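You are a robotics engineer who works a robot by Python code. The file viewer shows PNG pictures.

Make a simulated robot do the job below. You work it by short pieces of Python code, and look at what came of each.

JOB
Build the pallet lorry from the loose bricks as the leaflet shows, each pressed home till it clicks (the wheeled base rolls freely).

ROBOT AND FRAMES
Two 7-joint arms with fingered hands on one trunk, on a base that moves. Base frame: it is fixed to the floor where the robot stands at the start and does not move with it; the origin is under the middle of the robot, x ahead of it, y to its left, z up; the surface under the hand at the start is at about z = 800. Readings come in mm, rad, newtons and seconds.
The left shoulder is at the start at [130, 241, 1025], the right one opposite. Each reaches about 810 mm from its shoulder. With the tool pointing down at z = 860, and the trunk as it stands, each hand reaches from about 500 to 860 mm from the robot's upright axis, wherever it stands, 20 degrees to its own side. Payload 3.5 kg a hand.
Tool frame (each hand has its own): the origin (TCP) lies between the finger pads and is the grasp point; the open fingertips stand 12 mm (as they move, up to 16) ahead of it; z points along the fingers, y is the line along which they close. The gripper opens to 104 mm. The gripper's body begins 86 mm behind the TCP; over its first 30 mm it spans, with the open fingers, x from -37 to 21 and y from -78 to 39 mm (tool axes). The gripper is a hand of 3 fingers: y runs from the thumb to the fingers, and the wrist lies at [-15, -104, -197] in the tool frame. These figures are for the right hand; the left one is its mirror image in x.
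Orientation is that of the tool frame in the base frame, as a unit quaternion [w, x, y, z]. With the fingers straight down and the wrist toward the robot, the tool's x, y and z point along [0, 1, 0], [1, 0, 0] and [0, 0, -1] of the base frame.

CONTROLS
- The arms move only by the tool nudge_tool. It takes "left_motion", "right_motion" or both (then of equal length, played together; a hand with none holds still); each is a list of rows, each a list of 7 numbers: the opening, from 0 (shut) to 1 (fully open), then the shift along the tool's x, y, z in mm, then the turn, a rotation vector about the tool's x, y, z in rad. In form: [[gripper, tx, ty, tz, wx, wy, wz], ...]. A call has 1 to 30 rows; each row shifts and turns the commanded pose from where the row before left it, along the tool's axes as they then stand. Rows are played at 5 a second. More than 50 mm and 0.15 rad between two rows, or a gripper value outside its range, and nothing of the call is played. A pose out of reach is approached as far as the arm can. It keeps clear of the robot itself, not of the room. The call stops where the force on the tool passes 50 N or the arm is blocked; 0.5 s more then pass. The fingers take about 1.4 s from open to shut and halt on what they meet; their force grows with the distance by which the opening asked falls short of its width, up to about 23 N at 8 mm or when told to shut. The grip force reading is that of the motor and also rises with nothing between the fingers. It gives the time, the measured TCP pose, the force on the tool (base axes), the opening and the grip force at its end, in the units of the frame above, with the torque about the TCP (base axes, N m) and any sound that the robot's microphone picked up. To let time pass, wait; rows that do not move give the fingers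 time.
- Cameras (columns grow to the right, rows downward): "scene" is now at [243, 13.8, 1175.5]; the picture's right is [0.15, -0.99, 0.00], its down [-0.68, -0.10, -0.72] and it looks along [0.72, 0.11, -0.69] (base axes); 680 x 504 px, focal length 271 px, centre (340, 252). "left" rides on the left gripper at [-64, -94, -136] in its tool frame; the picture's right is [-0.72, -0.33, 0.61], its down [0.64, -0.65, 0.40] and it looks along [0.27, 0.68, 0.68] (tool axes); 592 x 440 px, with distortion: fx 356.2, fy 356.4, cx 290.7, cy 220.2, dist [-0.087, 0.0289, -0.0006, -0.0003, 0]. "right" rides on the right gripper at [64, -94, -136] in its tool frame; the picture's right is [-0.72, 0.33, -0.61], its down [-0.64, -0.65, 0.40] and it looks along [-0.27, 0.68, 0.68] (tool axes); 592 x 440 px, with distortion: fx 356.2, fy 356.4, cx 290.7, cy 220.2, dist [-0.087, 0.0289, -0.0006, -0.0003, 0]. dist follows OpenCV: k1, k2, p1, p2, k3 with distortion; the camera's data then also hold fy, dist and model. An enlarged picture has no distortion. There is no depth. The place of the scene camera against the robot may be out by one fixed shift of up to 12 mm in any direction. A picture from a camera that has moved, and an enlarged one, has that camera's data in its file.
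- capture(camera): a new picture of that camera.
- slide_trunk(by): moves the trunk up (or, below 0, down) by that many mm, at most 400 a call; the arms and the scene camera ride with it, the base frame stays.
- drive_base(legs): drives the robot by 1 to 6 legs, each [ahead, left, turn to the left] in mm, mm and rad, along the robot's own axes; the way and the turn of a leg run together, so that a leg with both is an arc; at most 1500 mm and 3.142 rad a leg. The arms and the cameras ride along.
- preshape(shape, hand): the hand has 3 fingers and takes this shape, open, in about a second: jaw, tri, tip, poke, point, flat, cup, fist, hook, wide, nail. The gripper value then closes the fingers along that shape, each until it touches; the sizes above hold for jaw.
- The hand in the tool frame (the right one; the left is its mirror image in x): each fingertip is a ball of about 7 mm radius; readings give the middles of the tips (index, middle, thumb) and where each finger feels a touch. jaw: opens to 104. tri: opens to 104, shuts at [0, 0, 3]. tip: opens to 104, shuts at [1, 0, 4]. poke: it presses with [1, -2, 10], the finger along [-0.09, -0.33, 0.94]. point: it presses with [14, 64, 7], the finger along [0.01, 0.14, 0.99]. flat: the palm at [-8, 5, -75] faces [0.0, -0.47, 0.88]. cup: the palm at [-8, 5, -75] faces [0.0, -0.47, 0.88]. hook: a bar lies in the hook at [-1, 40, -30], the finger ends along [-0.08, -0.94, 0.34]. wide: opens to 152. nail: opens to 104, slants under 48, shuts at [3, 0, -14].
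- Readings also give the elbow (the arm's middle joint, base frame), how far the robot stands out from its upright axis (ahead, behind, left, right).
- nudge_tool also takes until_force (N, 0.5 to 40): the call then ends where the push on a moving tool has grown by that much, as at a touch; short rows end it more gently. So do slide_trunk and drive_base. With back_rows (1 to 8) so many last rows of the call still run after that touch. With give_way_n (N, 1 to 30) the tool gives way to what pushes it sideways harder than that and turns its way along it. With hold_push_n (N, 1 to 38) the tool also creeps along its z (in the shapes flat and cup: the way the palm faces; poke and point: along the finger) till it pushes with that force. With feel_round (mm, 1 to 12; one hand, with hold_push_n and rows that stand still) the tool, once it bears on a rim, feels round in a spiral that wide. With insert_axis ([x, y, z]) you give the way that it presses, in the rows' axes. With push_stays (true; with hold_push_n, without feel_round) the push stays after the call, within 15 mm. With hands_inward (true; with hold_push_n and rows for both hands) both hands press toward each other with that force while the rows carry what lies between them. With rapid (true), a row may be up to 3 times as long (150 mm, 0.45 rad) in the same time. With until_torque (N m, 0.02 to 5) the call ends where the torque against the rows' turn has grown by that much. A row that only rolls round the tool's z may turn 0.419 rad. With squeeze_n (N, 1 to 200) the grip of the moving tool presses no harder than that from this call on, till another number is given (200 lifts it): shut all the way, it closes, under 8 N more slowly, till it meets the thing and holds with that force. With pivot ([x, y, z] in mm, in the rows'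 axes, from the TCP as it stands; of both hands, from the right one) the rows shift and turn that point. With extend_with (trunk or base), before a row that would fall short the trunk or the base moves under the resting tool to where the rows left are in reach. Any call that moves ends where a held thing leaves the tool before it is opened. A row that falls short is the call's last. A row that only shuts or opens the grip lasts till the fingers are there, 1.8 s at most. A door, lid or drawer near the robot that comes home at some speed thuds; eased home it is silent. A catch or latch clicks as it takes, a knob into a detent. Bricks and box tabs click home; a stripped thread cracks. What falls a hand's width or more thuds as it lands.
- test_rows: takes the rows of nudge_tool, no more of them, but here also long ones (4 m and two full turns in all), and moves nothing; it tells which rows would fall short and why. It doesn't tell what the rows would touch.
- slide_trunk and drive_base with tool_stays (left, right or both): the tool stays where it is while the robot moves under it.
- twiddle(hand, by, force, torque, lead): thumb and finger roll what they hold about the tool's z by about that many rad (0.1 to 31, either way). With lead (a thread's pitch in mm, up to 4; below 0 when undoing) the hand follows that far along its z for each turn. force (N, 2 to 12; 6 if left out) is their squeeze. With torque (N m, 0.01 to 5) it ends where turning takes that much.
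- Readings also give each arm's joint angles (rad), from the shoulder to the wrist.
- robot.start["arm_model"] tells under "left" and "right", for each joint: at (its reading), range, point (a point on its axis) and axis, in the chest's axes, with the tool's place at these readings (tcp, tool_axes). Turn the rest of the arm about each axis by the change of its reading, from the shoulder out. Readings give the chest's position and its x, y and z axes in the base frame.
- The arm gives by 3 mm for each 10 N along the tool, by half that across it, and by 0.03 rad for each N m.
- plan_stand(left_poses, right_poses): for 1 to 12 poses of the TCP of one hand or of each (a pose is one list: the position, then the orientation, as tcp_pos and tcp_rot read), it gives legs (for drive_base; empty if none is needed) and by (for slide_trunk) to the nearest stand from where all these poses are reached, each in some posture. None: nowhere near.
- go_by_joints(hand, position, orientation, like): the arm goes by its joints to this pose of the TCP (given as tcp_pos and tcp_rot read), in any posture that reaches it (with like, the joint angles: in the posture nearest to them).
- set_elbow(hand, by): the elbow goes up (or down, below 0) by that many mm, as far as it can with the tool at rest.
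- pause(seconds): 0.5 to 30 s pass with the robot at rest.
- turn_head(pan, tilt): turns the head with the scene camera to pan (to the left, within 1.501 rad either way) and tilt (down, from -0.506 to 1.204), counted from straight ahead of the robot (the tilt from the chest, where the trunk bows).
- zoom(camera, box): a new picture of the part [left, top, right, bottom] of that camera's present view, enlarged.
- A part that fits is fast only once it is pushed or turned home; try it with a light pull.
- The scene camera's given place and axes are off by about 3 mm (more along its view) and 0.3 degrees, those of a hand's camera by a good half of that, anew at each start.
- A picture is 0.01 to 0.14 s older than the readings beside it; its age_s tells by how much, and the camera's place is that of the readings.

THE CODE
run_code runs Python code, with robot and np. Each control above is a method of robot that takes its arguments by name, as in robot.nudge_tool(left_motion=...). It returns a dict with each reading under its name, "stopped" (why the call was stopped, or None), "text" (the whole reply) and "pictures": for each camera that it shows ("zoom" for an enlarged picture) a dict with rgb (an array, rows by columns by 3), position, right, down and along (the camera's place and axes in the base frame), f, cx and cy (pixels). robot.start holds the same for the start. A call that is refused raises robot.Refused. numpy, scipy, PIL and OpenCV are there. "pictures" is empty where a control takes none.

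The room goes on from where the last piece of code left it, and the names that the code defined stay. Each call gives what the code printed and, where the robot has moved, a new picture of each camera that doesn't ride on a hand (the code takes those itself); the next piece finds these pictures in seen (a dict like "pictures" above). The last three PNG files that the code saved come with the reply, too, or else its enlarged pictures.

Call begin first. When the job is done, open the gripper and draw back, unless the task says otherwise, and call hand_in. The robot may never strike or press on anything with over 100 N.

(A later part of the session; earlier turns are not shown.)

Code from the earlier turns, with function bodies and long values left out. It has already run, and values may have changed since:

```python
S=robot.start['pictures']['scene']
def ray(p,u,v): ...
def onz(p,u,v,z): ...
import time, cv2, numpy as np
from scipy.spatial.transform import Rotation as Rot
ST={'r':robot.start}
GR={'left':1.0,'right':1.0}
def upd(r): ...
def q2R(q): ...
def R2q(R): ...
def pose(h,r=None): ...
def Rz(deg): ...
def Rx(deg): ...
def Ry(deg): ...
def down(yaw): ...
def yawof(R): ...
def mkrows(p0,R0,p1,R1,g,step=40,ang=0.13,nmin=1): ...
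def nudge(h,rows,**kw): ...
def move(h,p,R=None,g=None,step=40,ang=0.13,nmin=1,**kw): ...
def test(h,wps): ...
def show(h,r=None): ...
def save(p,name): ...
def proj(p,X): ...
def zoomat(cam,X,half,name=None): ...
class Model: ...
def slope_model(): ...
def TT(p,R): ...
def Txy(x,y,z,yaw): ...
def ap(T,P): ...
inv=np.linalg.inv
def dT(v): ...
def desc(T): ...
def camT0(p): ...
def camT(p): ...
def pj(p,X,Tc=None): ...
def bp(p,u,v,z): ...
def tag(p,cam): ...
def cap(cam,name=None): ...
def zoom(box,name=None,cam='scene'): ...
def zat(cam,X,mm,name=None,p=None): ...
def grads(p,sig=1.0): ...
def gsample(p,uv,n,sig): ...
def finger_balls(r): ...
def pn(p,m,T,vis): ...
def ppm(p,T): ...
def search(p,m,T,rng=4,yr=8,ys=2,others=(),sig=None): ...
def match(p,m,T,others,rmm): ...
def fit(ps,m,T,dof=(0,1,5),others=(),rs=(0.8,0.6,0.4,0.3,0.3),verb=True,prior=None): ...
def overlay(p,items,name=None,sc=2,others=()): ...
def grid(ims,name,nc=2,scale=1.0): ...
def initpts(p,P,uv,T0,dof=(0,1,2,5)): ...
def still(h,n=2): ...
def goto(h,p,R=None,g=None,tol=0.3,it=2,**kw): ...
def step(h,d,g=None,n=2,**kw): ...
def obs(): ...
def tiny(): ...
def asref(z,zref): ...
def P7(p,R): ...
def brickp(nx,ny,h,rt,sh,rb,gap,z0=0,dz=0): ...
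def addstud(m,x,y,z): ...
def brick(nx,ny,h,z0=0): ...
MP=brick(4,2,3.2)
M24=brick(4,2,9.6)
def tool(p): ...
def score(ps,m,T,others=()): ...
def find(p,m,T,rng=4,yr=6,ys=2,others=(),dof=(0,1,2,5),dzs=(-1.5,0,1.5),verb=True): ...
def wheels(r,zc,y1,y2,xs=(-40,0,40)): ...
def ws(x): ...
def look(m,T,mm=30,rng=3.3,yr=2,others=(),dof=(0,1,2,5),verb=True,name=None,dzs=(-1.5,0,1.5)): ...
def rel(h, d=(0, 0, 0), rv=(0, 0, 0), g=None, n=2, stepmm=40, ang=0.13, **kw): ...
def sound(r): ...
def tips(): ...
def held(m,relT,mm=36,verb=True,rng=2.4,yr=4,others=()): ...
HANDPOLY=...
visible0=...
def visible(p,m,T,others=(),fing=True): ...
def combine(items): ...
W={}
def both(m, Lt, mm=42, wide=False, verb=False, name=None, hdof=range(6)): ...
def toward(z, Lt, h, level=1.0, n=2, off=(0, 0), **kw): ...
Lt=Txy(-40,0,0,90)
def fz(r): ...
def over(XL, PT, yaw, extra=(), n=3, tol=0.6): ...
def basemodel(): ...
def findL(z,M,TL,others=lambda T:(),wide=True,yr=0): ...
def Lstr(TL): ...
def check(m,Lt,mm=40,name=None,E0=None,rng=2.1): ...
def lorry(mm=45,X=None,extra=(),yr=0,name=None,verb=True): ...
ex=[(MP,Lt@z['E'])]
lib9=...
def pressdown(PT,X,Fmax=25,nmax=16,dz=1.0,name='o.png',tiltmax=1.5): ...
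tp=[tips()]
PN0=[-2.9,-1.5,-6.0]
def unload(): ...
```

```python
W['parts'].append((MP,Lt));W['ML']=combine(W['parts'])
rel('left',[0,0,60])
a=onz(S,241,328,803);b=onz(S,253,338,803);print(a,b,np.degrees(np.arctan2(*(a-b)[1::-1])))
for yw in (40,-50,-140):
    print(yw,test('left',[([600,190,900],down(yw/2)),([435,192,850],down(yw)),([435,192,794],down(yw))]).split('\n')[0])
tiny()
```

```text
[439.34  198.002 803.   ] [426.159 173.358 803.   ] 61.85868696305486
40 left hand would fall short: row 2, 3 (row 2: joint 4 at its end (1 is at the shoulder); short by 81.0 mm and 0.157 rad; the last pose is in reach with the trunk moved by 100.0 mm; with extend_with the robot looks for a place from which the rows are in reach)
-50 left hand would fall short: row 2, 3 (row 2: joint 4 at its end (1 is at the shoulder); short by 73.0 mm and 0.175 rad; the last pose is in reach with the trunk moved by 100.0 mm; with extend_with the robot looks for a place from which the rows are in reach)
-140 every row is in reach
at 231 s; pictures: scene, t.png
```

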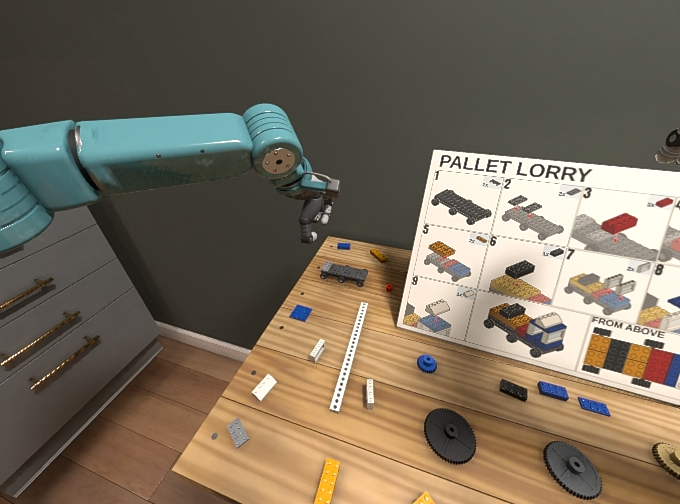

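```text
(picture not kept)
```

```python
wps=[([600,200,910],down(-60)),([430,195,860],down(-122)),([430,195,794],down(-122))]
t=test('left',wps);print(t.split('\n')[0])
if t.startswith('every'):
    move('left',*wps[0]);move('left',*wps[1]);still('left',3);show('left');print(ST['r']['left_joint angles'],ST['r']['left_elbow'])
    z=zat('left',[429,191,803],36)
    TG2=find(z,MP,Txy(428,191,800,56),rng=6,yr=16,ys=2);overlay(z,[(MP,TG2)],'o.png',sc=1)
```

```text
every row is in reach
left t 236.1 p [430.7 194.3 859.1] yaw -121.69 tilt 0.57 F [-0.9, 0.0, 1.0] w 46.7 gf 0.0
[2.019, 1.194, -1.574, 2.286, 2.243, -1.297, -1.094] [342.8, 510.6, 1035.6]
[433.81 191.39 798.83] yaw 54.51 pitch 0.00 roll 0.00 n 314/323 med 0.032
at 236 s; pictures: scene, o.png
```

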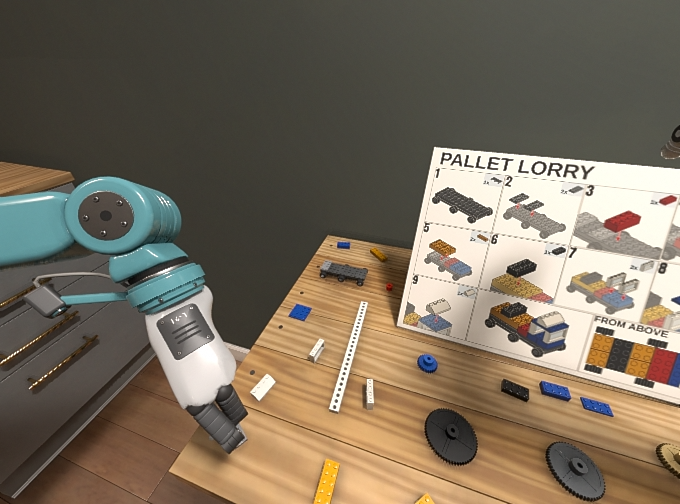

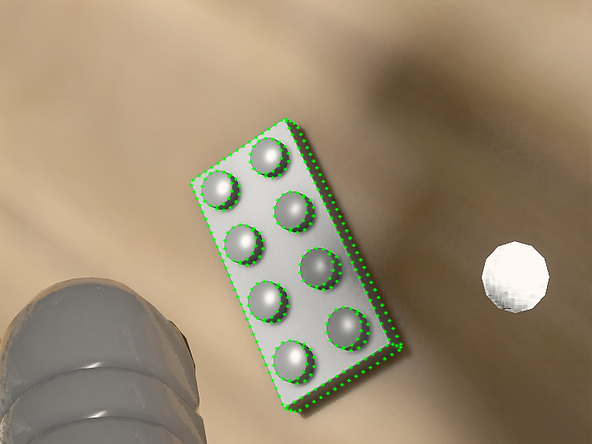

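```python
lib11=r'''
def approach(m,T,PT,XO,yawoff=0,n=3,tol=0.65,mm=36,first=True,others=()):
    for i in range(n):
        if i>0 or first:
            z=look(m,T,mm=mm,verb=False,others=others);T=z['T'];Tt=tool(z)
        else: Tt=TT(*pose('left'));z=None
        Rg=T[:3,:3]@down(yawoff);rv=Rot.from_matrix(Rg@Tt[:3,:3].T).as_rotvec()
        if np.linalg.norm(rv)<0.008: rv*=0;Rg=Tt[:3,:3]
        d=ap(T,XO)-Rg@np.array(PT)-Tt[:3,3]
        print('approach: off',np.round(d,1),'rot %.1f'%np.degrees(np.linalg.norm(rv)),desc(T),'sc %.2f'%(score(z,m,T) if z else 0))
        if z and score(z,m,T)<2.2: raise Exception('poor fit')
        if np.abs(d).max()<tol and not rv.any(): break
        r=rel('left',d,rv,stepmm=15)
        if r['stopped']: raise Exception('stopped')
    return T
def nailpick(m,T,sq=6,lift=16):
    g=GR['left']
    r=nudge('left',[[g,0,0,1,0,0,0]]*9,until_force=2.5)
    r=nudge('left',[[g,0,0,0,0,0,0]]*3,hold_push_n=3);show('left')
    r=nudge('left',[[0,0,0,0,0,0,0]]*3,hold_push_n=3,squeeze_n=sq);show('left')
    z=look(m,T,mm=36,dof=range(6),verb=False,yr=4);print('gripped',desc(z['rel']))
    r=nudge('left',[[0,0,0,-lift/2,0,0,0]]*2+[[0,0,0,0,0,0,0]]*2);show('left')
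    z=held(m,z['rel'],verb=False);print('lifted',desc(z['rel']),'sc %.2f'%score(z,m,z['T']));W['rel']=z['rel'];W['sc']=0
    overlay(z,[(m,z['T'])],'o.png',sc=1);return z
'''
open('lib11.py','w').write(lib11); exec(lib11)
TG2=TG2@Txy(0,0,0,180)
nudge('left',[[0.40,0,0,0,0,0,0]])
PG=[-2.2,-0.5,-6.2]
TG2=approach(MP,TG2,PG,[0,0,14],n=1)
TG2=approach(MP,TG2,PG,[0,0,5],n=3)
z=nailpick(MP,TG2)
```

```text
approach: off [  5.2  -6.9 -52.3] rot 3.9 [433.82 191.39 798.80] yaw -125.48 pitch 0.00 roll 0.00 sc 3.02
approach: off [ 0.1 -1.  -6.6] rot 0.0 [433.40 191.80 799.86] yaw -125.48 pitch 0.00 roll 0.00 sc 2.81
approach: off [ 0.8  0.2 -0.4] rot 0.0 [433.39 192.09 800.76] yaw -125.46 pitch 0.00 roll 0.00 sc 2.77
approach: off [-0.2 -0.3 -0.3] rot 0.0 [432.84 191.43 800.32] yaw -125.50 pitch 0.00 roll 0.00 sc 2.79
STOPPED stopped in row 8 (left hand): the force on the tool changed by as much as was asked; the commanded pose now lies on the row's line, as far along as the tool got
left t 242.8 p [435.4 187.2 792.1] yaw -125.64 tilt 0.26 F [0.9, -0.3, 4.6] w 42.0 gf 0.1
left t 243.9 p [433.6 187.8 794.2] yaw -125.64 tilt 0.36 F [-0.5, -0.7, 2.5] w 26.2 gf 5.7
gripped [-2.32 -1.55 -6.15] yaw 89.62 pitch -0.10 roll -179.21
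left t 245.0 p [434.5 187.9 808.4] yaw -125.64 tilt 0.16 F [1.0, 0.3, 0.4] w 26.0 gf 6.0
lifted [-2.53 -1.08 -5.90] yaw 89.65 pitch -0.59 roll -174.61 sc 2.62
at 245 s; pictures: scene, o.png
```

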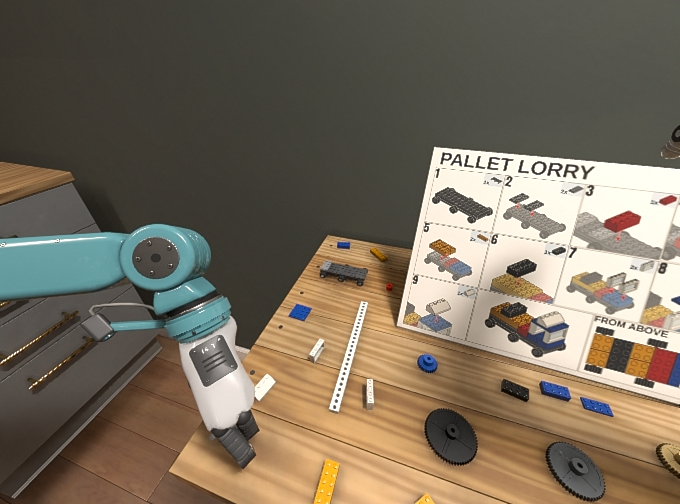

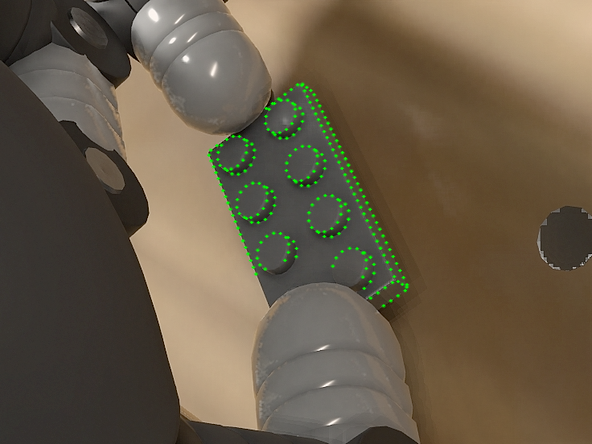

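```python
lib12=r'''
def both(m,Lt,mm=42,wide=False,verb=False,name=None,hdof=range(6)):
    p=cap('left');Tp=tool(p)@W['rel'];TL=W['TL']
    X=(ap(Tp,[0,0,m.dim[2]*0.6])+ap(TL@Lt,[0,0,0]))/2
    z=zat('left',X,mm,p=p);Tp0=tool(z)@W['rel']
    Tp=fit(z,m,Tp0,hdof,rs=(1.0,0.8,0.6,0.4,0.3,0.25),verb=False)
    if wide or score(z,m,Tp)<W.get('sc',0)*0.95:
        for ax in ([0,0,0],[4,0,0],[-4,0,0]):
            T2=find(z,m,Tp0@dT(np.r_[0,0,0,ax]),rng=2.4,yr=4,dof=hdof,verb=False,dzs=(-1,1))
            if score(z,m,T2)>score(z,m,Tp): Tp=T2
    W['sc']=score(z,m,Tp)
    TL=findL(z,W['ML'],TL,others=lambda T:[(m,Tp)],yr=2 if wide else 0)
    W['rel']=inv(tool(z))@Tp;W['TL']=TL;W['z']=z;W['Tp']=Tp
    E=inv(TL@Lt)@Tp;z['E']=E;z['scL']=score(z,W['ML'],TL,[(m,Tp)])
    print('seat err',desc(E),'| sc %.2f %.2f |'%(W['sc'],z['scL']),Lstr(TL),'F',ST['r']['left_ft_force'])
    if name: overlay(z,[(m,Tp),(W['ML'],TL)],name,sc=1.5)
    return z
def ov(m,name='o.png',sc=1.5): overlay(W['z'],[(m,W['Tp']),(W['ML'],W['TL'])],name,sc=sc)
def snd(r): return [x for x in sound(r) if 'joints allow' not in x]
def hover(m,Lt,hs=(8,4.5),level=1.0):
    z=W['z']
    for h in hs:
        r=toward(z,Lt,h,level=level,stepmm=8);z=both(m,Lt)
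        if W['sc']<2.2 or z['scL']<2.2 or r['stopped']: ov(m);raise Exception('poor fit')
    return z
def settle(m,Lt,Fend=3,n=10,tol=0.45):
    z=W['z']
    for i in range(n):
        E=z['E'];h=E[2,3];lat=np.abs(E[:2,3]).max();F=ST['r']['left_ft_force'][2]
        if F>Fend or h<0.3: break
        if h>2.0:
            ht=max(h-1.5,2.6) if (lat>tol or h>3.6) else h-1.2
            r=toward(z,Lt,ht,level=0,n=3)
        else:
            d=-(W['TL']@Lt)[:3,:2]@E[:2,3] if lat>0.3 else np.zeros(3)
            r=rel('left',d+[0,0,-1],n=3)
        if snd(r): print(snd(r))
        z=both(m,Lt)
        if W['sc']<2.2 or z['scL']<2.2: ov(m);raise Exception('poor fit')
    ov(m);return z
'''
open('lib12.py','w').write(lib12); exec(lib12)
Lt=Txy(-8,0,0,90);G=W['TL']@Lt
rel('left',[0,0,55],stepmm=15,n=0)
Rg=down(-3.8);pg=G[:3,3]+[0,0,20]-Rg@W['rel'][:3,3]
move('left',[600,200,880],down(-60),step=25,ang=0.1);move('left',pg+[0,0,30],Rg,step=25,ang=0.1);move('left',pg,Rg,step=10);still('left');show('left')
z=both(MP,Lt,wide=True,name='o.png');print(desc(W['rel']))
z=hover(MP,Lt);ov(MP)
```

```text
left t 253.3 p [762.8 143.3 829.8] yaw -3.81 tilt 0.26 F [-0.2, -0.5, 0.4] w 25.9 gf 6.1
seat err [1.56 1.96 19.34] yaw 0.45 pitch 0.36 roll 9.24 | sc 2.87 2.75 | L 758.9 132.1 815.9 -93.92 F [-0.2, -0.5, 0.4]
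[-2.21 -0.87 -5.20] yaw 89.63 pitch -0.26 roll -170.53
seat err [-0.53 -0.01 9.30] yaw 0.10 pitch 0.28 roll 0.23 | sc 2.91 2.74 | L 759.5 132.0 816.7 -94.09 F [0.8, 0.6, -0.9]
seat err [-0.54 0.17 4.04] yaw -0.45 pitch 0.19 roll 0.30 | sc 2.90 2.75 | L 759.2 132.2 816.0 -93.93 F [-0.6, 0.5, 0.8]
at 255 s; pictures: scene, o.png
```

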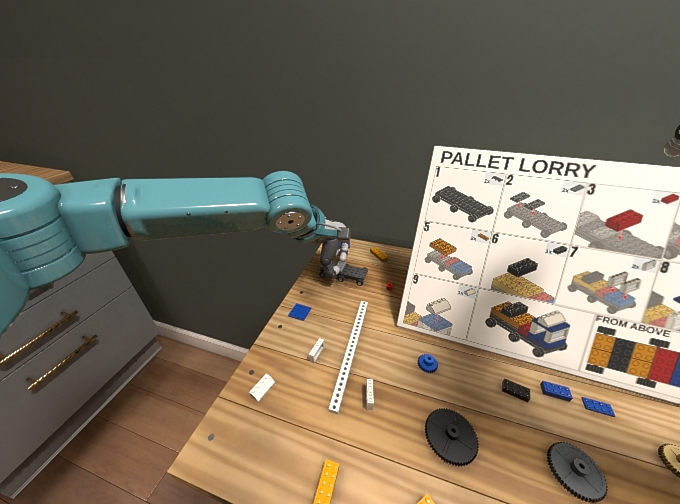

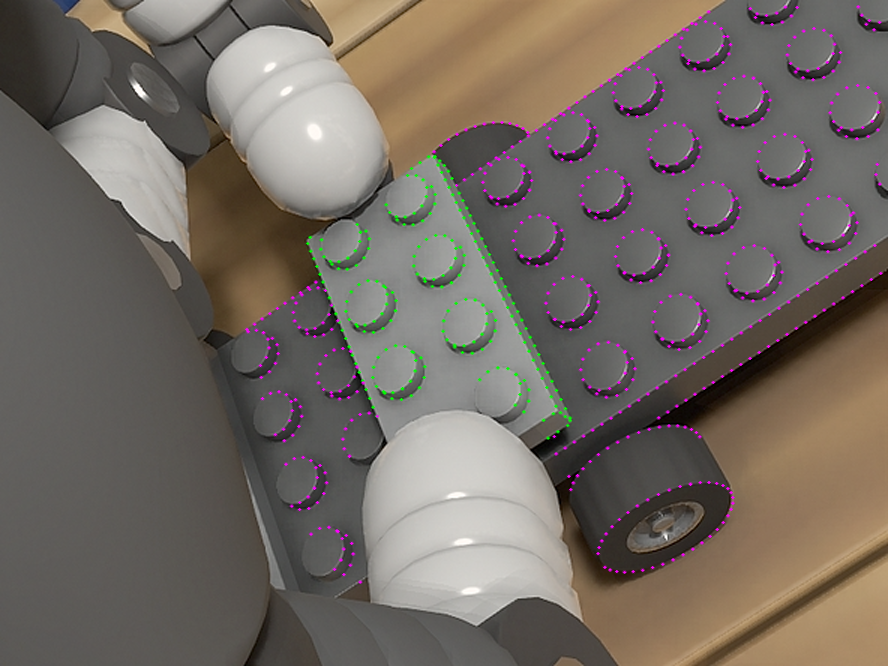

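```python
z=settle(MP,Lt)
```

```text
seat err [-0.03 -0.72 2.74] yaw 0.09 pitch 0.06 roll 0.42 | sc 2.91 2.74 | L 759.7 133.0 815.6 -93.91 F [0.2, -0.3, 0.7]
seat err [-0.08 -0.77 2.89] yaw 0.10 pitch 0.09 roll 0.42 | sc 2.88 2.74 | L 759.6 133.0 815.7 -93.92 F [0.1, -0.3, -0.4]
seat err [-0.25 0.79 3.01] yaw 0.16 pitch -1.23 roll 0.43 | sc 2.90 2.75 | L 760.1 131.5 815.6 -94.12 F [-0.2, -0.5, -0.2]
seat err [0.07 -0.06 2.13] yaw 0.13 pitch -1.17 roll 0.31 | sc 2.92 2.76 | L 759.0 132.6 816.6 -93.98 F [0.2, -0.7, 0.6]
seat err [0.05 0.00 1.55] yaw 0.13 pitch -1.16 roll -0.56 | sc 2.93 2.74 | L 759.3 132.9 816.1 -94.19 F [0.5, -0.4, 0.8]
seat err [0.06 0.01 1.52] yaw 0.15 pitch -1.14 roll -0.56 | sc 2.92 2.74 | L 759.2 132.9 816.1 -94.18 F [0.2, -1.0, 1.1]
seat err [0.06 0.00 1.41] yaw 0.13 pitch -0.86 roll -1.16 | sc 2.91 2.74 | L 759.2 132.8 816.1 -94.18 F [-0.7, 0.0, 3.1]
at 261 s; pictures: scene, o.png
```

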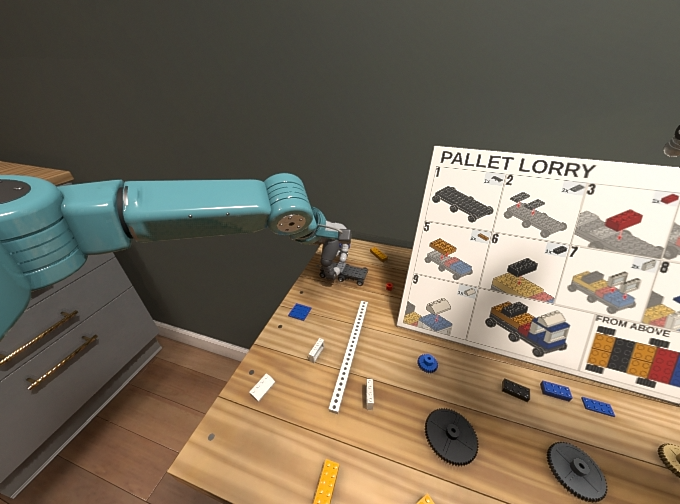

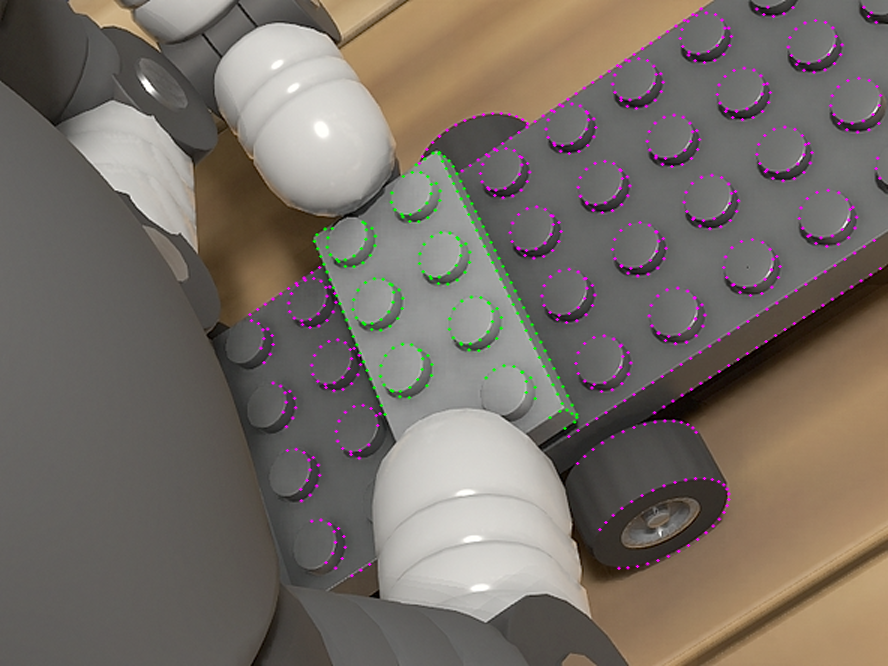

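```python
lib13=r'''
def release(gs,up=14):
    if ST['r']['left_ft_force'][2]>2.5: rel('left',[0,0,1],n=1)
    r=nudge('left',[[g,0,0,0,0,0,0] for g in gs]);print(snd(r)) if snd(r) else None
    r=rel('left',[0,0,up],stepmm=5);show('left')
PN0=[-3.4,-1.9,-5.2]
def padpress(m,Lt,XL,E=None,yaw=0,Fmax=32,tiltmax=2.0,X=None,pre=8):
    E=Txy(0,0,1.25,0) if E is None else E
    ex=[(m,Lt@E)];W['occ']=lambda T:[(m,T@Lt@E)]
    if GR['left']>0: nudge('left',[[0,0,0,0,0,0,0]]*4,squeeze_n=10)
    over(np.array(XL)+[0,0,pre],PN0,yaw,extra=ex,n=1)
    over(np.array(XL)+[0,0,2.5],PN0,yaw,extra=ex,n=3)
    X=[XL[0]+8,0,XL[2]/2] if X is None else X
    return pressdown(PN0,X,Fmax=Fmax,nmax=20,dz=2.0,tiltmax=tiltmax)
'''
open('lib13.py','w').write(lib13); exec(lib13)
release([0.30,0.34,0.38,0.40])
move('left',pose('left')[0]+[0,0,4],down(-4));still('left')
z=check(MP,Lt)
if np.abs(z['E'][:2,3]).max()<0.7: r=padpress(MP,Lt,[-8,0,1.25+4.9])
```

```text
left t 265.0 p [761.7 140.4 823.8] yaw -4.13 tilt 9.57 F [0.2, 0.1, 0.1] w 41.9 gf 0.0
on lorry [0.23 0.14 1.11] yaw 0.05 pitch -0.78 roll -1.18 | z if centred 1.46 (miss 0.02) | sc 2.81 2.72 | L 760.0 133.9 815.3 -93.84
over: off [ 0.821  2.945 -3.937]
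over: off [ 0.453  0.274 -5.49 ]
over: off [-0.419  0.353  1.337]
over: off [ 0.642 -0.404 -0.819]
0 F [-0.4  0.4 -0.2] pt [-8.6  0.1  7.1] L 759.4 133.9 yaw -93.9 tilt 0.2 0.2 sc 2.71 []
1 F [ 0.2 -0.8  1.1] pt [-7.5  0.4  5. ] L 760.1 134.2 yaw -93.8 tilt 0.2 0.1 sc 2.70 []
2 F [ 0.7 -0.1  2. ] pt [-7.8  1.3  3.8] L 759.3 133.9 yaw -93.9 tilt 0.2 0.1 sc 2.74 []
3 F [-0.5  0.   4.5] pt [-7.7  1.3  3.4] L 759.0 133.2 yaw -93.8 tilt 0.3 0.2 sc 2.76 []
4 F [-0.8  0.7  6.6] pt [-10.5   1.1   3.4] L 759.9 131.3 yaw -93.9 tilt 0.1 0.2 sc 2.41 []
5 F [-0.8  0.5  9.1] pt [-10.5   1.1   3.2] L 760.1 131.6 yaw -93.9 tilt 0.1 0.2 sc 2.38 []
6 F [-1.9  0.1 12.5] pt [-10.5   1.3   2.9] L 759.2 131.0 yaw -93.9 tilt 0.2 0.2 sc 2.40 []
7 F [-1.7 -0.1 15.4] pt [-10.6   1.4   2.7] L 759.3 130.7 yaw -93.9 tilt 0.2 0.2 sc 2.43 []
8 F [-2.3 -1.1 16.6] pt [-10.5   1.4   2.5] L 758.6 131.6 yaw -93.8 tilt 0.2 0.3 sc 2.43 []
9 F [-3.2  1.  19.6] pt [-10.4   1.2   1.8] L 759.6 131.2 yaw -93.9 tilt 0.2 0.2 sc 2.45 []
10 F [-3.1  0.4 21.5] pt [-10.3   1.3   1.6] L 759.5 130.7 yaw -93.9 tilt 0.2 0.2 sc 2.47 []
11 F [-2.9  0.  25.2] pt [-10.4   1.3   1.4] L 759.4 130.8 yaw -93.9 tilt 0.2 0.2 sc 2.48 []
12 F [-3.5  0.6 27.6] pt [-10.4   1.5   1.1] L 760.8 128.9 yaw -93.8 tilt 0.2 0.3 sc 2.49 []
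13 F [-3.9  1.8 30.7] pt [-10.5   1.6   0.7] L 760.8 128.0 yaw -93.9 tilt 0.1 0.3 sc 2.49 []
14 F [-3.7  0.2 34.3] pt [-10.7   1.6   0.3] L 758.4 128.7 yaw -93.9 tilt 0.2 0.2 sc 2.50 []
at 286 s; pictures: scene, o.png
```

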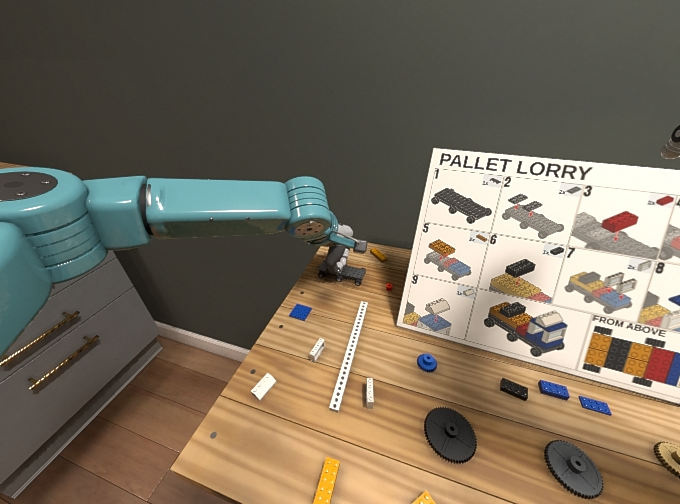

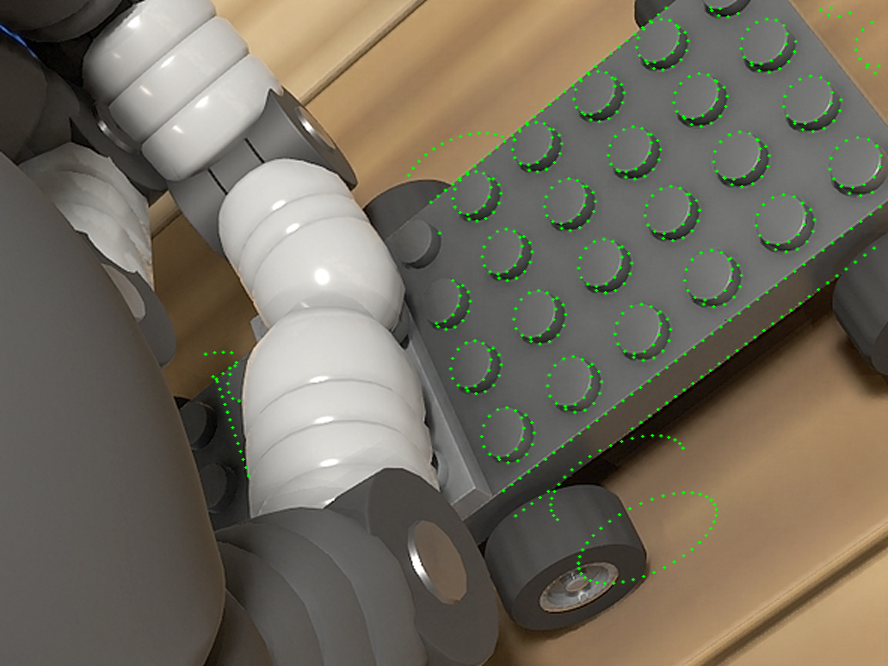

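```python
print(tips())
unload()
r=rel('left',[-4,10,6],g=0.45,n=4)
z=check(MP,Lt,name='o.png',mm=40)
```

```text
[[ -5.    2.8 -15.2]
 [  9.1  -2.2 -57.9]
 [ -0.9  -6.9 -18. ]]
left t 291.1 p [764.  144.8 835.2] yaw -3.81 tilt 0.32 F [0.2, 0.9, 0.1] w 0.0 gf 10.2
stud shift [1.99 2.64 1.78 2.09 1.76]
on lorry [0.12 0.07 0.03] yaw 0.11 pitch -0.02 roll 1.86 | z if centred 0.23 (miss 0.00) | sc 2.80 2.75 | L 759.2 140.2 814.8 -94.07
at 292 s; pictures: scene, o.png
```

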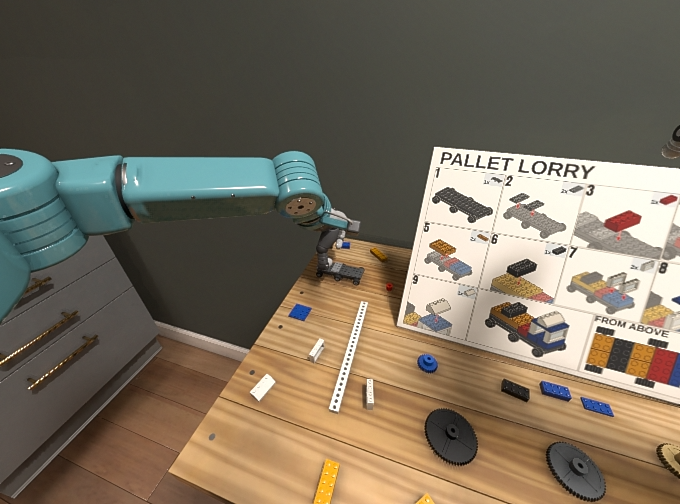

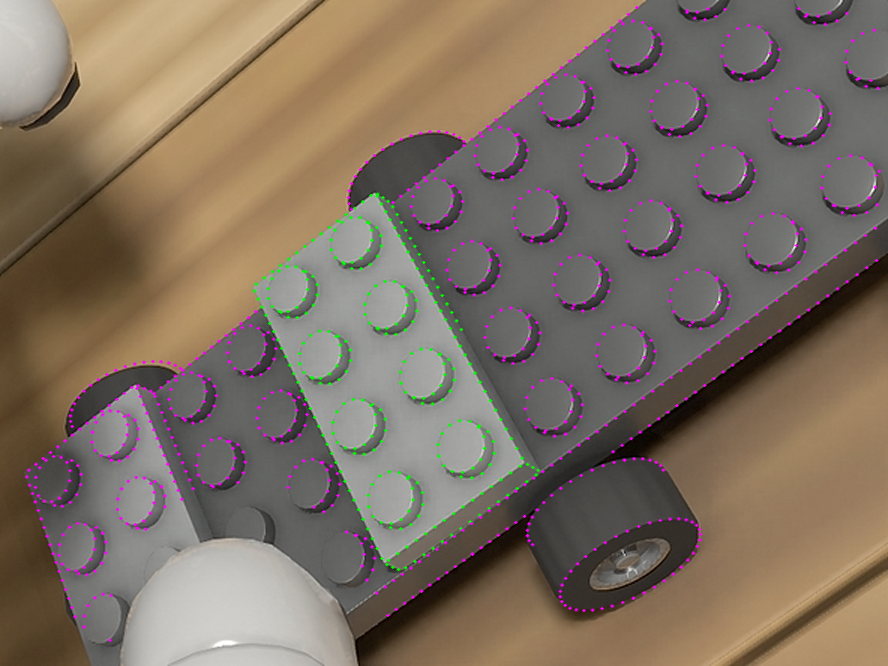

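```python
rel('left',[0,0,25])
r=upd(robot.preshape(shape='poke',hand='left'));GR['left']=1.0
r=still('left',3);print(tips(),r['left_grip_width'])
PK=[-1,-2,10]
ex=[(MP,Lt@z['E'])];W['occ']=lambda T:[(MP,T@Lt)]
over([-9,0,4.9+15],PK,0,extra=ex,n=1)
over([-9,0,4.9+4],PK,0,extra=ex,n=3);print(tips())
z=lorry(X=[-8,0,8],extra=ex,mm=45)
a=overlay(z,[(z['M'],W['TL'])],sc=1);b=zat('scene',ap(W['TL'],[0,0,15]),90)
grid([a,b],'o.png')
```

```text
[[ -1.6   0.5   3.6]
 [  8.9  -2.9 -46.6]
 [ -5.8  -3.5 -41.1]] 0.2
over: off [  3.77   -5.09  -19.438]
over: off [ -0.316   0.597 -10.551]
over: off [-0.912 -0.416 -0.401]
over: off [ 0.12   0.024 -0.364]
[[ -1.6   0.5   3.6]
 [  8.9  -2.9 -46.6]
 [ -5.8  -3.5 -41.1]]
L 759.6 141.8 816.0 -93.76 sc 2.46
at 298 s; pictures: scene, o.png
```

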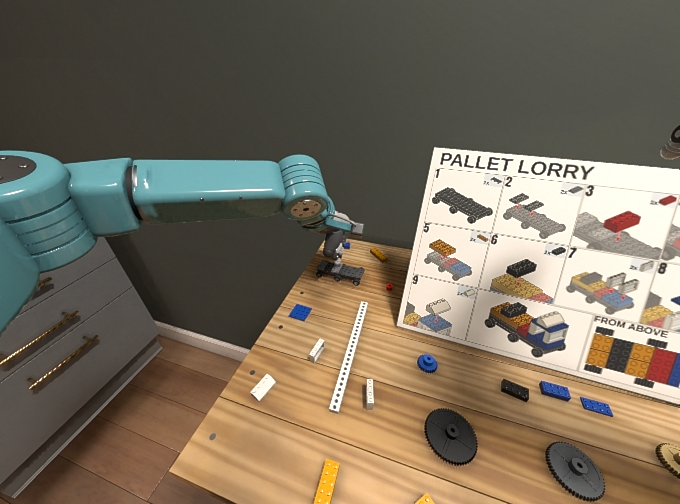

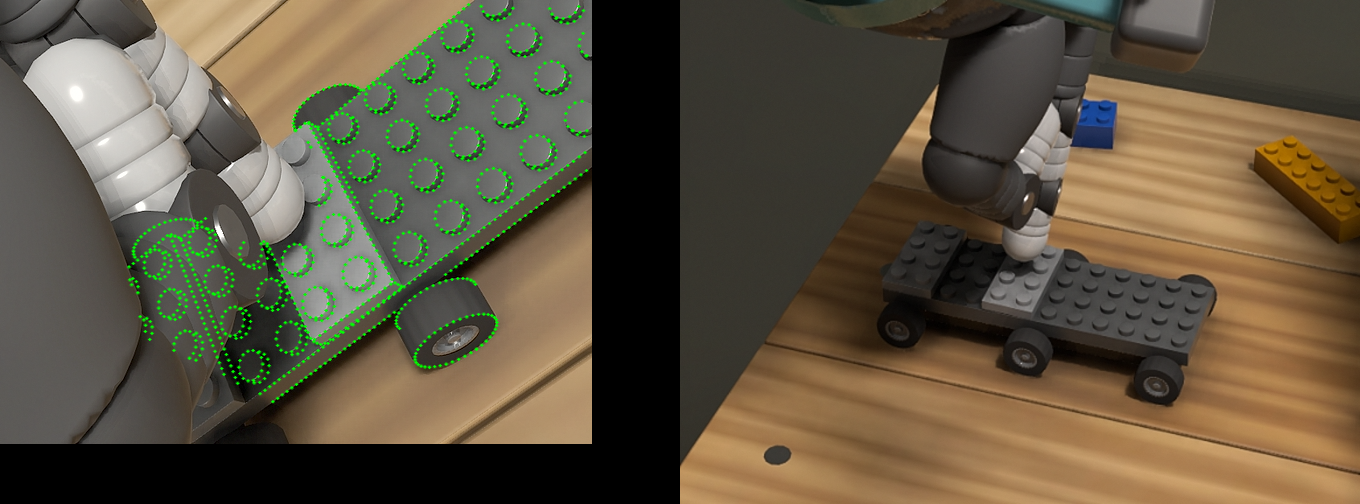

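```python
def toraw(z,pts):
    Tc=camT(z);X=[ap(Tc,[(u-z['cx'])/z['f']*100,(v-z['cy'])/z['f']*100,100]) for u,v in pts]
    return pj(dict(z,f=356.2,fy=356.4,cx=290.7,cy=220.2,dist=1),np.array(X))
pp=toraw(z,[(125,0),(265,125),(310,200),(280,248),(268,285),(228,392),(172,444)])
POLY={'nail':HANDPOLY,'poke':np.vstack([[(-50,190),(170,135)],pp,[(200,500),(-50,500)]])}
POLY['tip']=HANDPOLY;POLY['jaw']=HANDPOLY
def mkmask(P):
    a=np.zeros((700,900),np.uint8);cv2.fillPoly(a,[(np.array(P)+100).astype(np.int32)],1);return a
HM={k:mkmask(v) for k,v in POLY.items()}
def visible(p,m,T,others=(),fing=True):
    vis=visible0(p,m,T,others,fing)
    if p['cam']=='left':
        raw=dict(p,f=356.2,fy=356.4,cx=290.7,cy=220.2,dist=1);uv=pj(raw,ap(T,m.P))+100
        vis&=HM.get(p['r']['left_shape'],HM['nail'])[np.clip(uv[:,1],0,699).astype(int),np.clip(uv[:,0],0,899).astype(int)]==0
    return vis
PK=[-1.3,0.5,10.7]
over([-8.7,0,4.9+2],PK,0,extra=ex,n=3)
r=pressdown(PK,[0,0,2],Fmax=32,nmax=18,dz=2.0);print(tips())
```

```text
over: off [-2.38   0.21  -1.657]
over: off [-0.234 -0.355  0.413]
0 F [-0.1  0.3 -0.1] pt [-9.1  0.1  5.1] L 759.5 141.1 yaw -93.8 tilt 0.2 0.1 sc 2.75 []
1 F [-1.1  0.3  1.2] pt [-9.2  0.   3.6] L 760.6 139.9 yaw -93.9 tilt 0.3 0.0 sc 2.70 []
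2 F [-1.1  0.   3.6] pt [-9.2 -0.4  3.5] L 760.1 138.9 yaw -94.0 tilt 0.2 0.0 sc 2.76 []
3 F [-1.1  0.   8. ] pt [-9.1 -0.4  3.6] L 760.2 138.4 yaw -94.0 tilt 0.2 0.0 sc 2.76 []
4 F [-2.1  0.4  9.9] pt [-9.3 -0.3  3.2] L 760.2 139.0 yaw -94.1 tilt 0.2 0.1 sc 2.77 []
5 F [-1.5 -1.2 13.6] pt [-9.2  0.1  3.4] L 759.2 138.4 yaw -94.2 tilt 0.2 0.0 sc 2.77 []
6 F [ 2.4  0.6 12.6] pt [-9.9  3.2  1.6] L 759.6 137.0 yaw -94.1 tilt 0.2 0.1 sc 2.67 []
7 F [ 8.  -1.1 13.4] pt [-9.7  4.5  1.2] L 759.4 137.0 yaw -93.7 tilt 0.2 0.1 sc 2.76 []
8 F [10.1 -0.8 16. ] pt [-9.7  6.4  0.5] L 758.1 138.4 yaw -92.6 tilt 0.2 0.1 sc 2.74 []
9 F [ 6.8 -0.7 20.1] pt [-9.3  5.   1. ] L 759.0 137.1 yaw -92.6 tilt 0.2 0.1 sc 2.75 []
10 F [ 9.3 -1.1 21.9] pt [-9.5  6.5  0.2] L 758.0 137.3 yaw -92.6 tilt 0.1 0.1 sc 2.76 []
11 F [ 9.5 -1.1 24.1] pt [-9.5  6.6  0.3] L 757.9 137.5 yaw -92.6 tilt 0.2 0.1 sc 2.77 []
12 F [11.3 -0.6 26.7] pt [-9.6  7.4 -0.1] L 757.7 136.9 yaw -92.5 tilt 0.2 0.2 sc 2.76 []
13 F [12.3 -1.4 28.8] pt [-9.7  7.7 -0.4] L 757.6 136.6 yaw -92.4 tilt 0.2 0.1 sc 2.76 []
14 F [13.3 -0.2 31.3] pt [-9.8  8.3 -0.5] L 757.6 136.3 yaw -92.4 tilt 0.2 0.1 sc 2.76 ['heard: click']
[[ -4.3  -9.4  -0.1]
 [  8.9  -2.9 -46.6]
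 [ -5.8  -3.5 -41.1]]
at 315 s; pictures: scene, o.png
```

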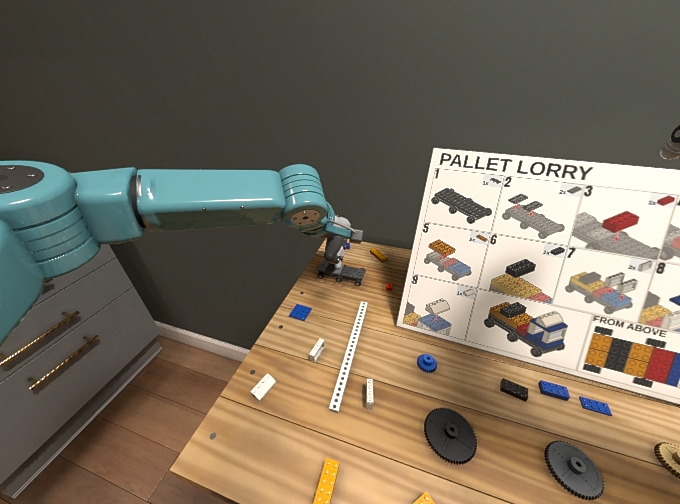

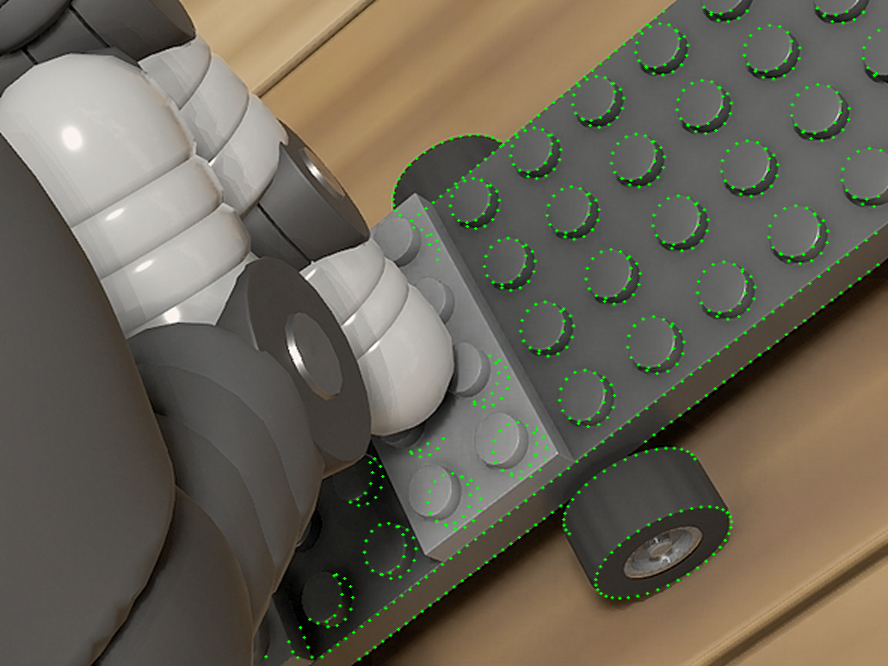

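```python
r=rel('left',[0,0,22],stepmm=2,n=1);show('left');print(snd(r))
r=rel('left',[0,0,10],stepmm=1,n=1);show('left')
r=rel('left',[0,8,22]);W['pressed']=0
r=upd(robot.preshape(shape='tip',hand='left'));GR['left']=1.0
z=check(MP,Lt,name='o.png',mm=45)
```

```text
left t 317.8 p [760.8 149.2 828.8] yaw -4.13 tilt 0.11 F [1.8, 0.1, 1.7] w 0.2 gf 0.1
[]
left t 320.5 p [759.8 150.2 835.9] yaw -4.13 tilt 0.26 F [0.6, 0.0, 0.0] w 0.2 gf 0.0
on lorry [0.06 0.03 -0.10] yaw 0.16 pitch -0.04 roll 0.40 | z if centred 0.01 (miss 0.00) | sc 2.84 2.74 | L 757.7 138.1 816.5 -91.82
at 322 s; pictures: scene, o.png
```

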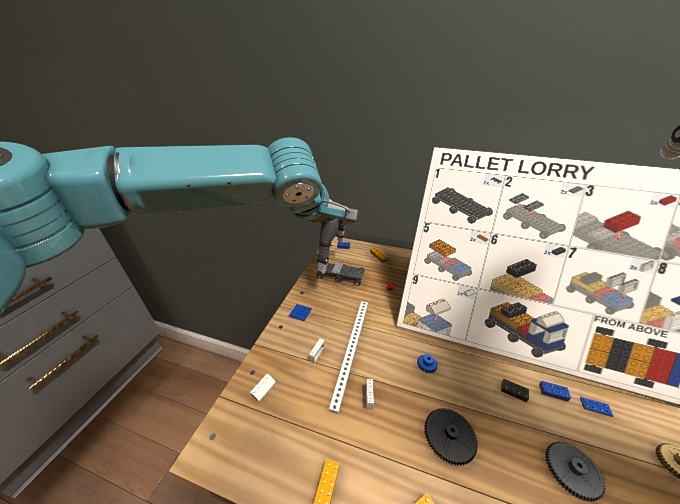

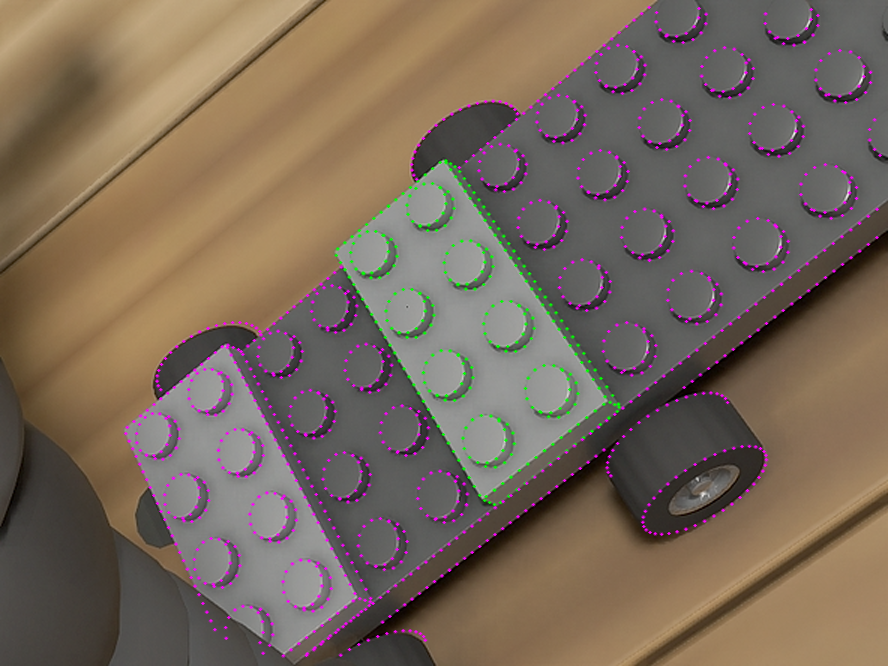

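```python
W['parts'].append((MP,Lt));W['ML']=combine(W['parts'])
rel('left',[-20,0,50])
wp=[([500,-420,1120],down(0))]
t=test('right',wp);print(t.split('\n')[0])
if t.startswith('every'): move('right',*wp[0]);show('right')
a=onz(S,499,394,810);b=onz(S,524,388,810);print(a,b,np.degrees(np.arctan2(*(b-a)[1::-1])))
for yw in (-65,):
    print(yw,test('left',[([600,100,920],down(-40)),([480,-60,900],down(yw)),([400,-180,870],down(yw)),([400,-180,810],down(yw))]))
print(robot.plan_stand(left_poses=[P7([400,-180,810],down(-65)),P7([400,-180,880],down(-65))])['text'])
tiny()
```

```text
every row is in reach
right t 325.1 p [ 498.6 -418.2 1118.1] yaw 0.08 tilt 0.16 F [-0.4, 0.2, -0.4] w 103.7 gf 0.0
[ 396.319 -165.631  810.   ] [ 408.725 -199.209  810.   ] -69.72205456883812
-65 left hand would fall short: row 4 (row 4: the arm would meet the robot's body; short by 23.0 mm and 0.0 rad; the last pose is in reach with the trunk moved by 50.0 mm; with extend_with the robot looks for a place from which the rows are in reach)
left fingertips at the last pose, as now bent (base frame): [[425.0, -233.0, 806.0], [407.0, -174.0, 856.0], [375.0, -127.0, 807.0]]
legs: []
by: 100.0
at 325 s; pictures: scene, t.png
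```

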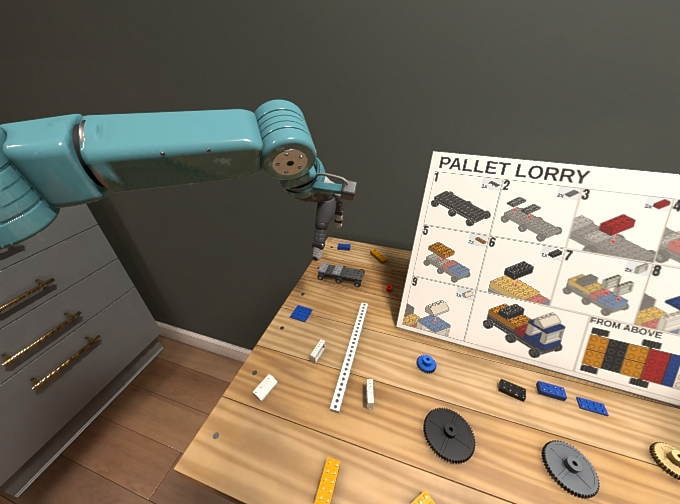

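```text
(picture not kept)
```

```python
def drive_to(x,y,th=0):
    X,Y,H=ST['r']['robot x, y, heading'];d=Rz(-np.degrees(H))[:2,:2]@[x-X,y-Y]
    legs=[[float(d[0]),float(d[1]),0.0]]
    if abs(th-H)>0.03: legs.append([0,0,float(th-H)])
    r=upd(robot.drive_base(legs=legs));print('drive',r['stopped'],r['robot x, y, heading'],snd(r));return r
def path(wps,step=30,ang=0.12):
    t=test('left',wps).split('\n')[0]
    if not t.startswith('every'): raise Exception(t)
    for p,R in wps:
        r=move('left',p,R,step=step,ang=ang)
        if r['stopped']: raise Exception('stopped')
    still('left',3);show('left')
path([([620,130,930],down(-35))])
drive_to(-5,-80)
nudge('left',[[0.42,0,0,0,0,0,0]])
path([([470,-70,910],down(-68)),([398,-172,875],down(-68))])
print(tips())
z=zat('left',[399,-177,806],40)
TRD=find(z,M24,Txy(401,-178,800,-68),rng=7.2,yr=12,ys=2);overlay(z,[(M24,TRD)],'o.png',sc=1);
```

```text
left t 327.2 p [619.6 130.2 929.1] yaw -34.97 tilt 0.23 F [0.1, 0.4, -0.9] w 103.4 gf 0.1
drive None [-7.8, -75.4, -0.002] []
left t 334.6 p [ 397.2 -171.5  876.6] yaw -67.85 tilt 0.11 F [0.4, -0.4, 0.3] w 44.5 gf 0.1
[[  0.6  29.4   4.4]
 [  8.9  -4.4 -47.1]
 [ -0.1 -29.7   3. ]]
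[401.06 -175.28 799.24] yaw -74.00 pitch 0.00 roll 0.00 n 336/341 med 0.028
at 335 s; pictures: scene, o.png
```

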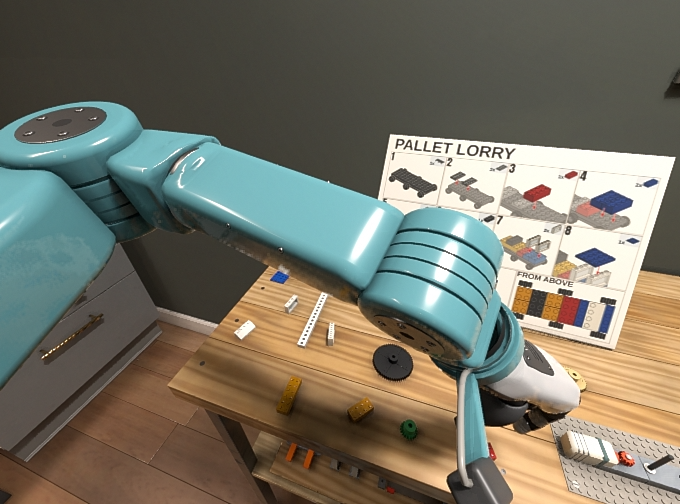

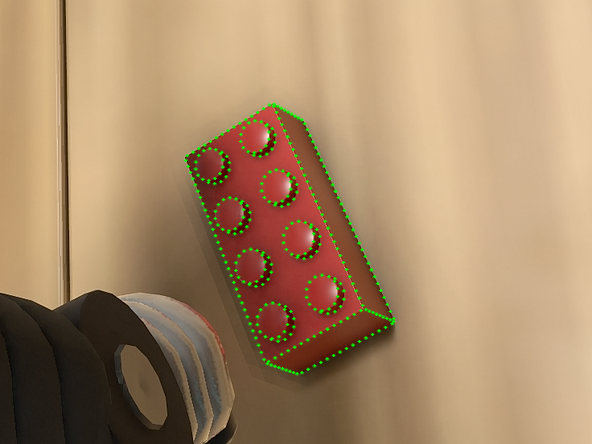

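```python
PTIP=[0,-0.3,11.8]
TRD=approach(M24,TRD,PTIP,[0,0,18],n=1)
TRD=approach(M24,TRD,PTIP,[0,0,4],n=3)
g=GR['left']
r=nudge('left',[[g,0,0,1,0,0,0]]*9,until_force=2.0);show('left')
z=look(M24,TRD,mm=36,verb=False);print('touch',desc(z['rel']),tips());o1=overlay(z,[(M24,z['T'])],sc=1)
r=nudge('left',[[0,0,0,0,0,0,0]]*3,hold_push_n=2,squeeze_n=8);show('left')
z=look(M24,TRD,mm=36,dof=range(6),verb=False,yr=4);print('gripped',desc(z['rel']),tips());o2=overlay(z,[(M24,z['T'])],sc=1)
r=nudge('left',[[0,0,0,-8,0,0,0]]*2+[[0,0,0,0,0,0,0]]*2);show('left')
z=held(M24,z['rel'],verb=False);print('lifted',desc(z['rel']),'sc %.2f'%score(z,M24,z['T']),tips());W['rel']=z['rel'];W['sc']=0
o3=overlay(z,[(M24,z['T'])],sc=1);grid([o1,o2,o3],'o.png',nc=3,scale=0.8)
```

```text
approach: off [  5.2  -4.5 -46.1] rot 6.1 [401.07 -175.30 799.19] yaw -74.01 pitch 0.00 roll 0.00 sc 2.95
approach: off [ -0.7  -0.5 -13.8] rot 0.0 [401.46 -175.63 800.65] yaw -74.00 pitch 0.00 roll 0.00 sc 2.83
approach: off [-0.9  0.1  0.7] rot 0.0 [401.78 -175.62 800.23] yaw -73.94 pitch 0.00 roll 0.00 sc 2.77
approach: off [-0.1  0.2 -0.5] rot 0.0 [401.52 -173.36 800.15] yaw -74.02 pitch 0.00 roll 0.00 sc 2.71
STOPPED stopped in row 6 (left hand): the force on the tool changed by as much as was asked; the commanded pose now lies on the row's line, as far along as the tool got
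left t 339.2 p [ 402.9 -176.4  812.4] yaw -73.79 tilt 0.26 F [0.0, 0.6, 0.5] w 44.4 gf 0.1
touch [0.38 -0.81 12.58] yaw 90.20 pitch 0.16 roll -179.98 [[  0.6  29.4   4.4]
 [  8.9  -4.4 -47.1]
 [ -0.1 -29.7   3. ]]
left t 341.4 p [ 401.9 -176.9  811.3] yaw -73.79 tilt 0.16 F [0.0, -0.3, 1.9] w 29.5 gf 7.7
gripped [0.32 0.14 12.27] yaw 90.50 pitch -0.74 roll 179.99 [[  0.1  21.3   4.4]
 [  9.3  -2.9 -56.6]
 [ -0.4 -20.5   2.1]]
left t 342.3 p [ 401.6 -175.4  826.5] yaw -73.79 tilt 0.26 F [0.1, -0.4, -0.3] w 29.4 gf 8.3
lifted [0.27 -0.03 12.05] yaw 90.32 pitch -1.15 roll -179.79 sc 2.71 [[  0.1  21.3   4.4]
 [  9.2  -1.6 -58.2]
 [ -0.4 -20.5   2.1]]
at 342 s; pictures: scene, o.png
```

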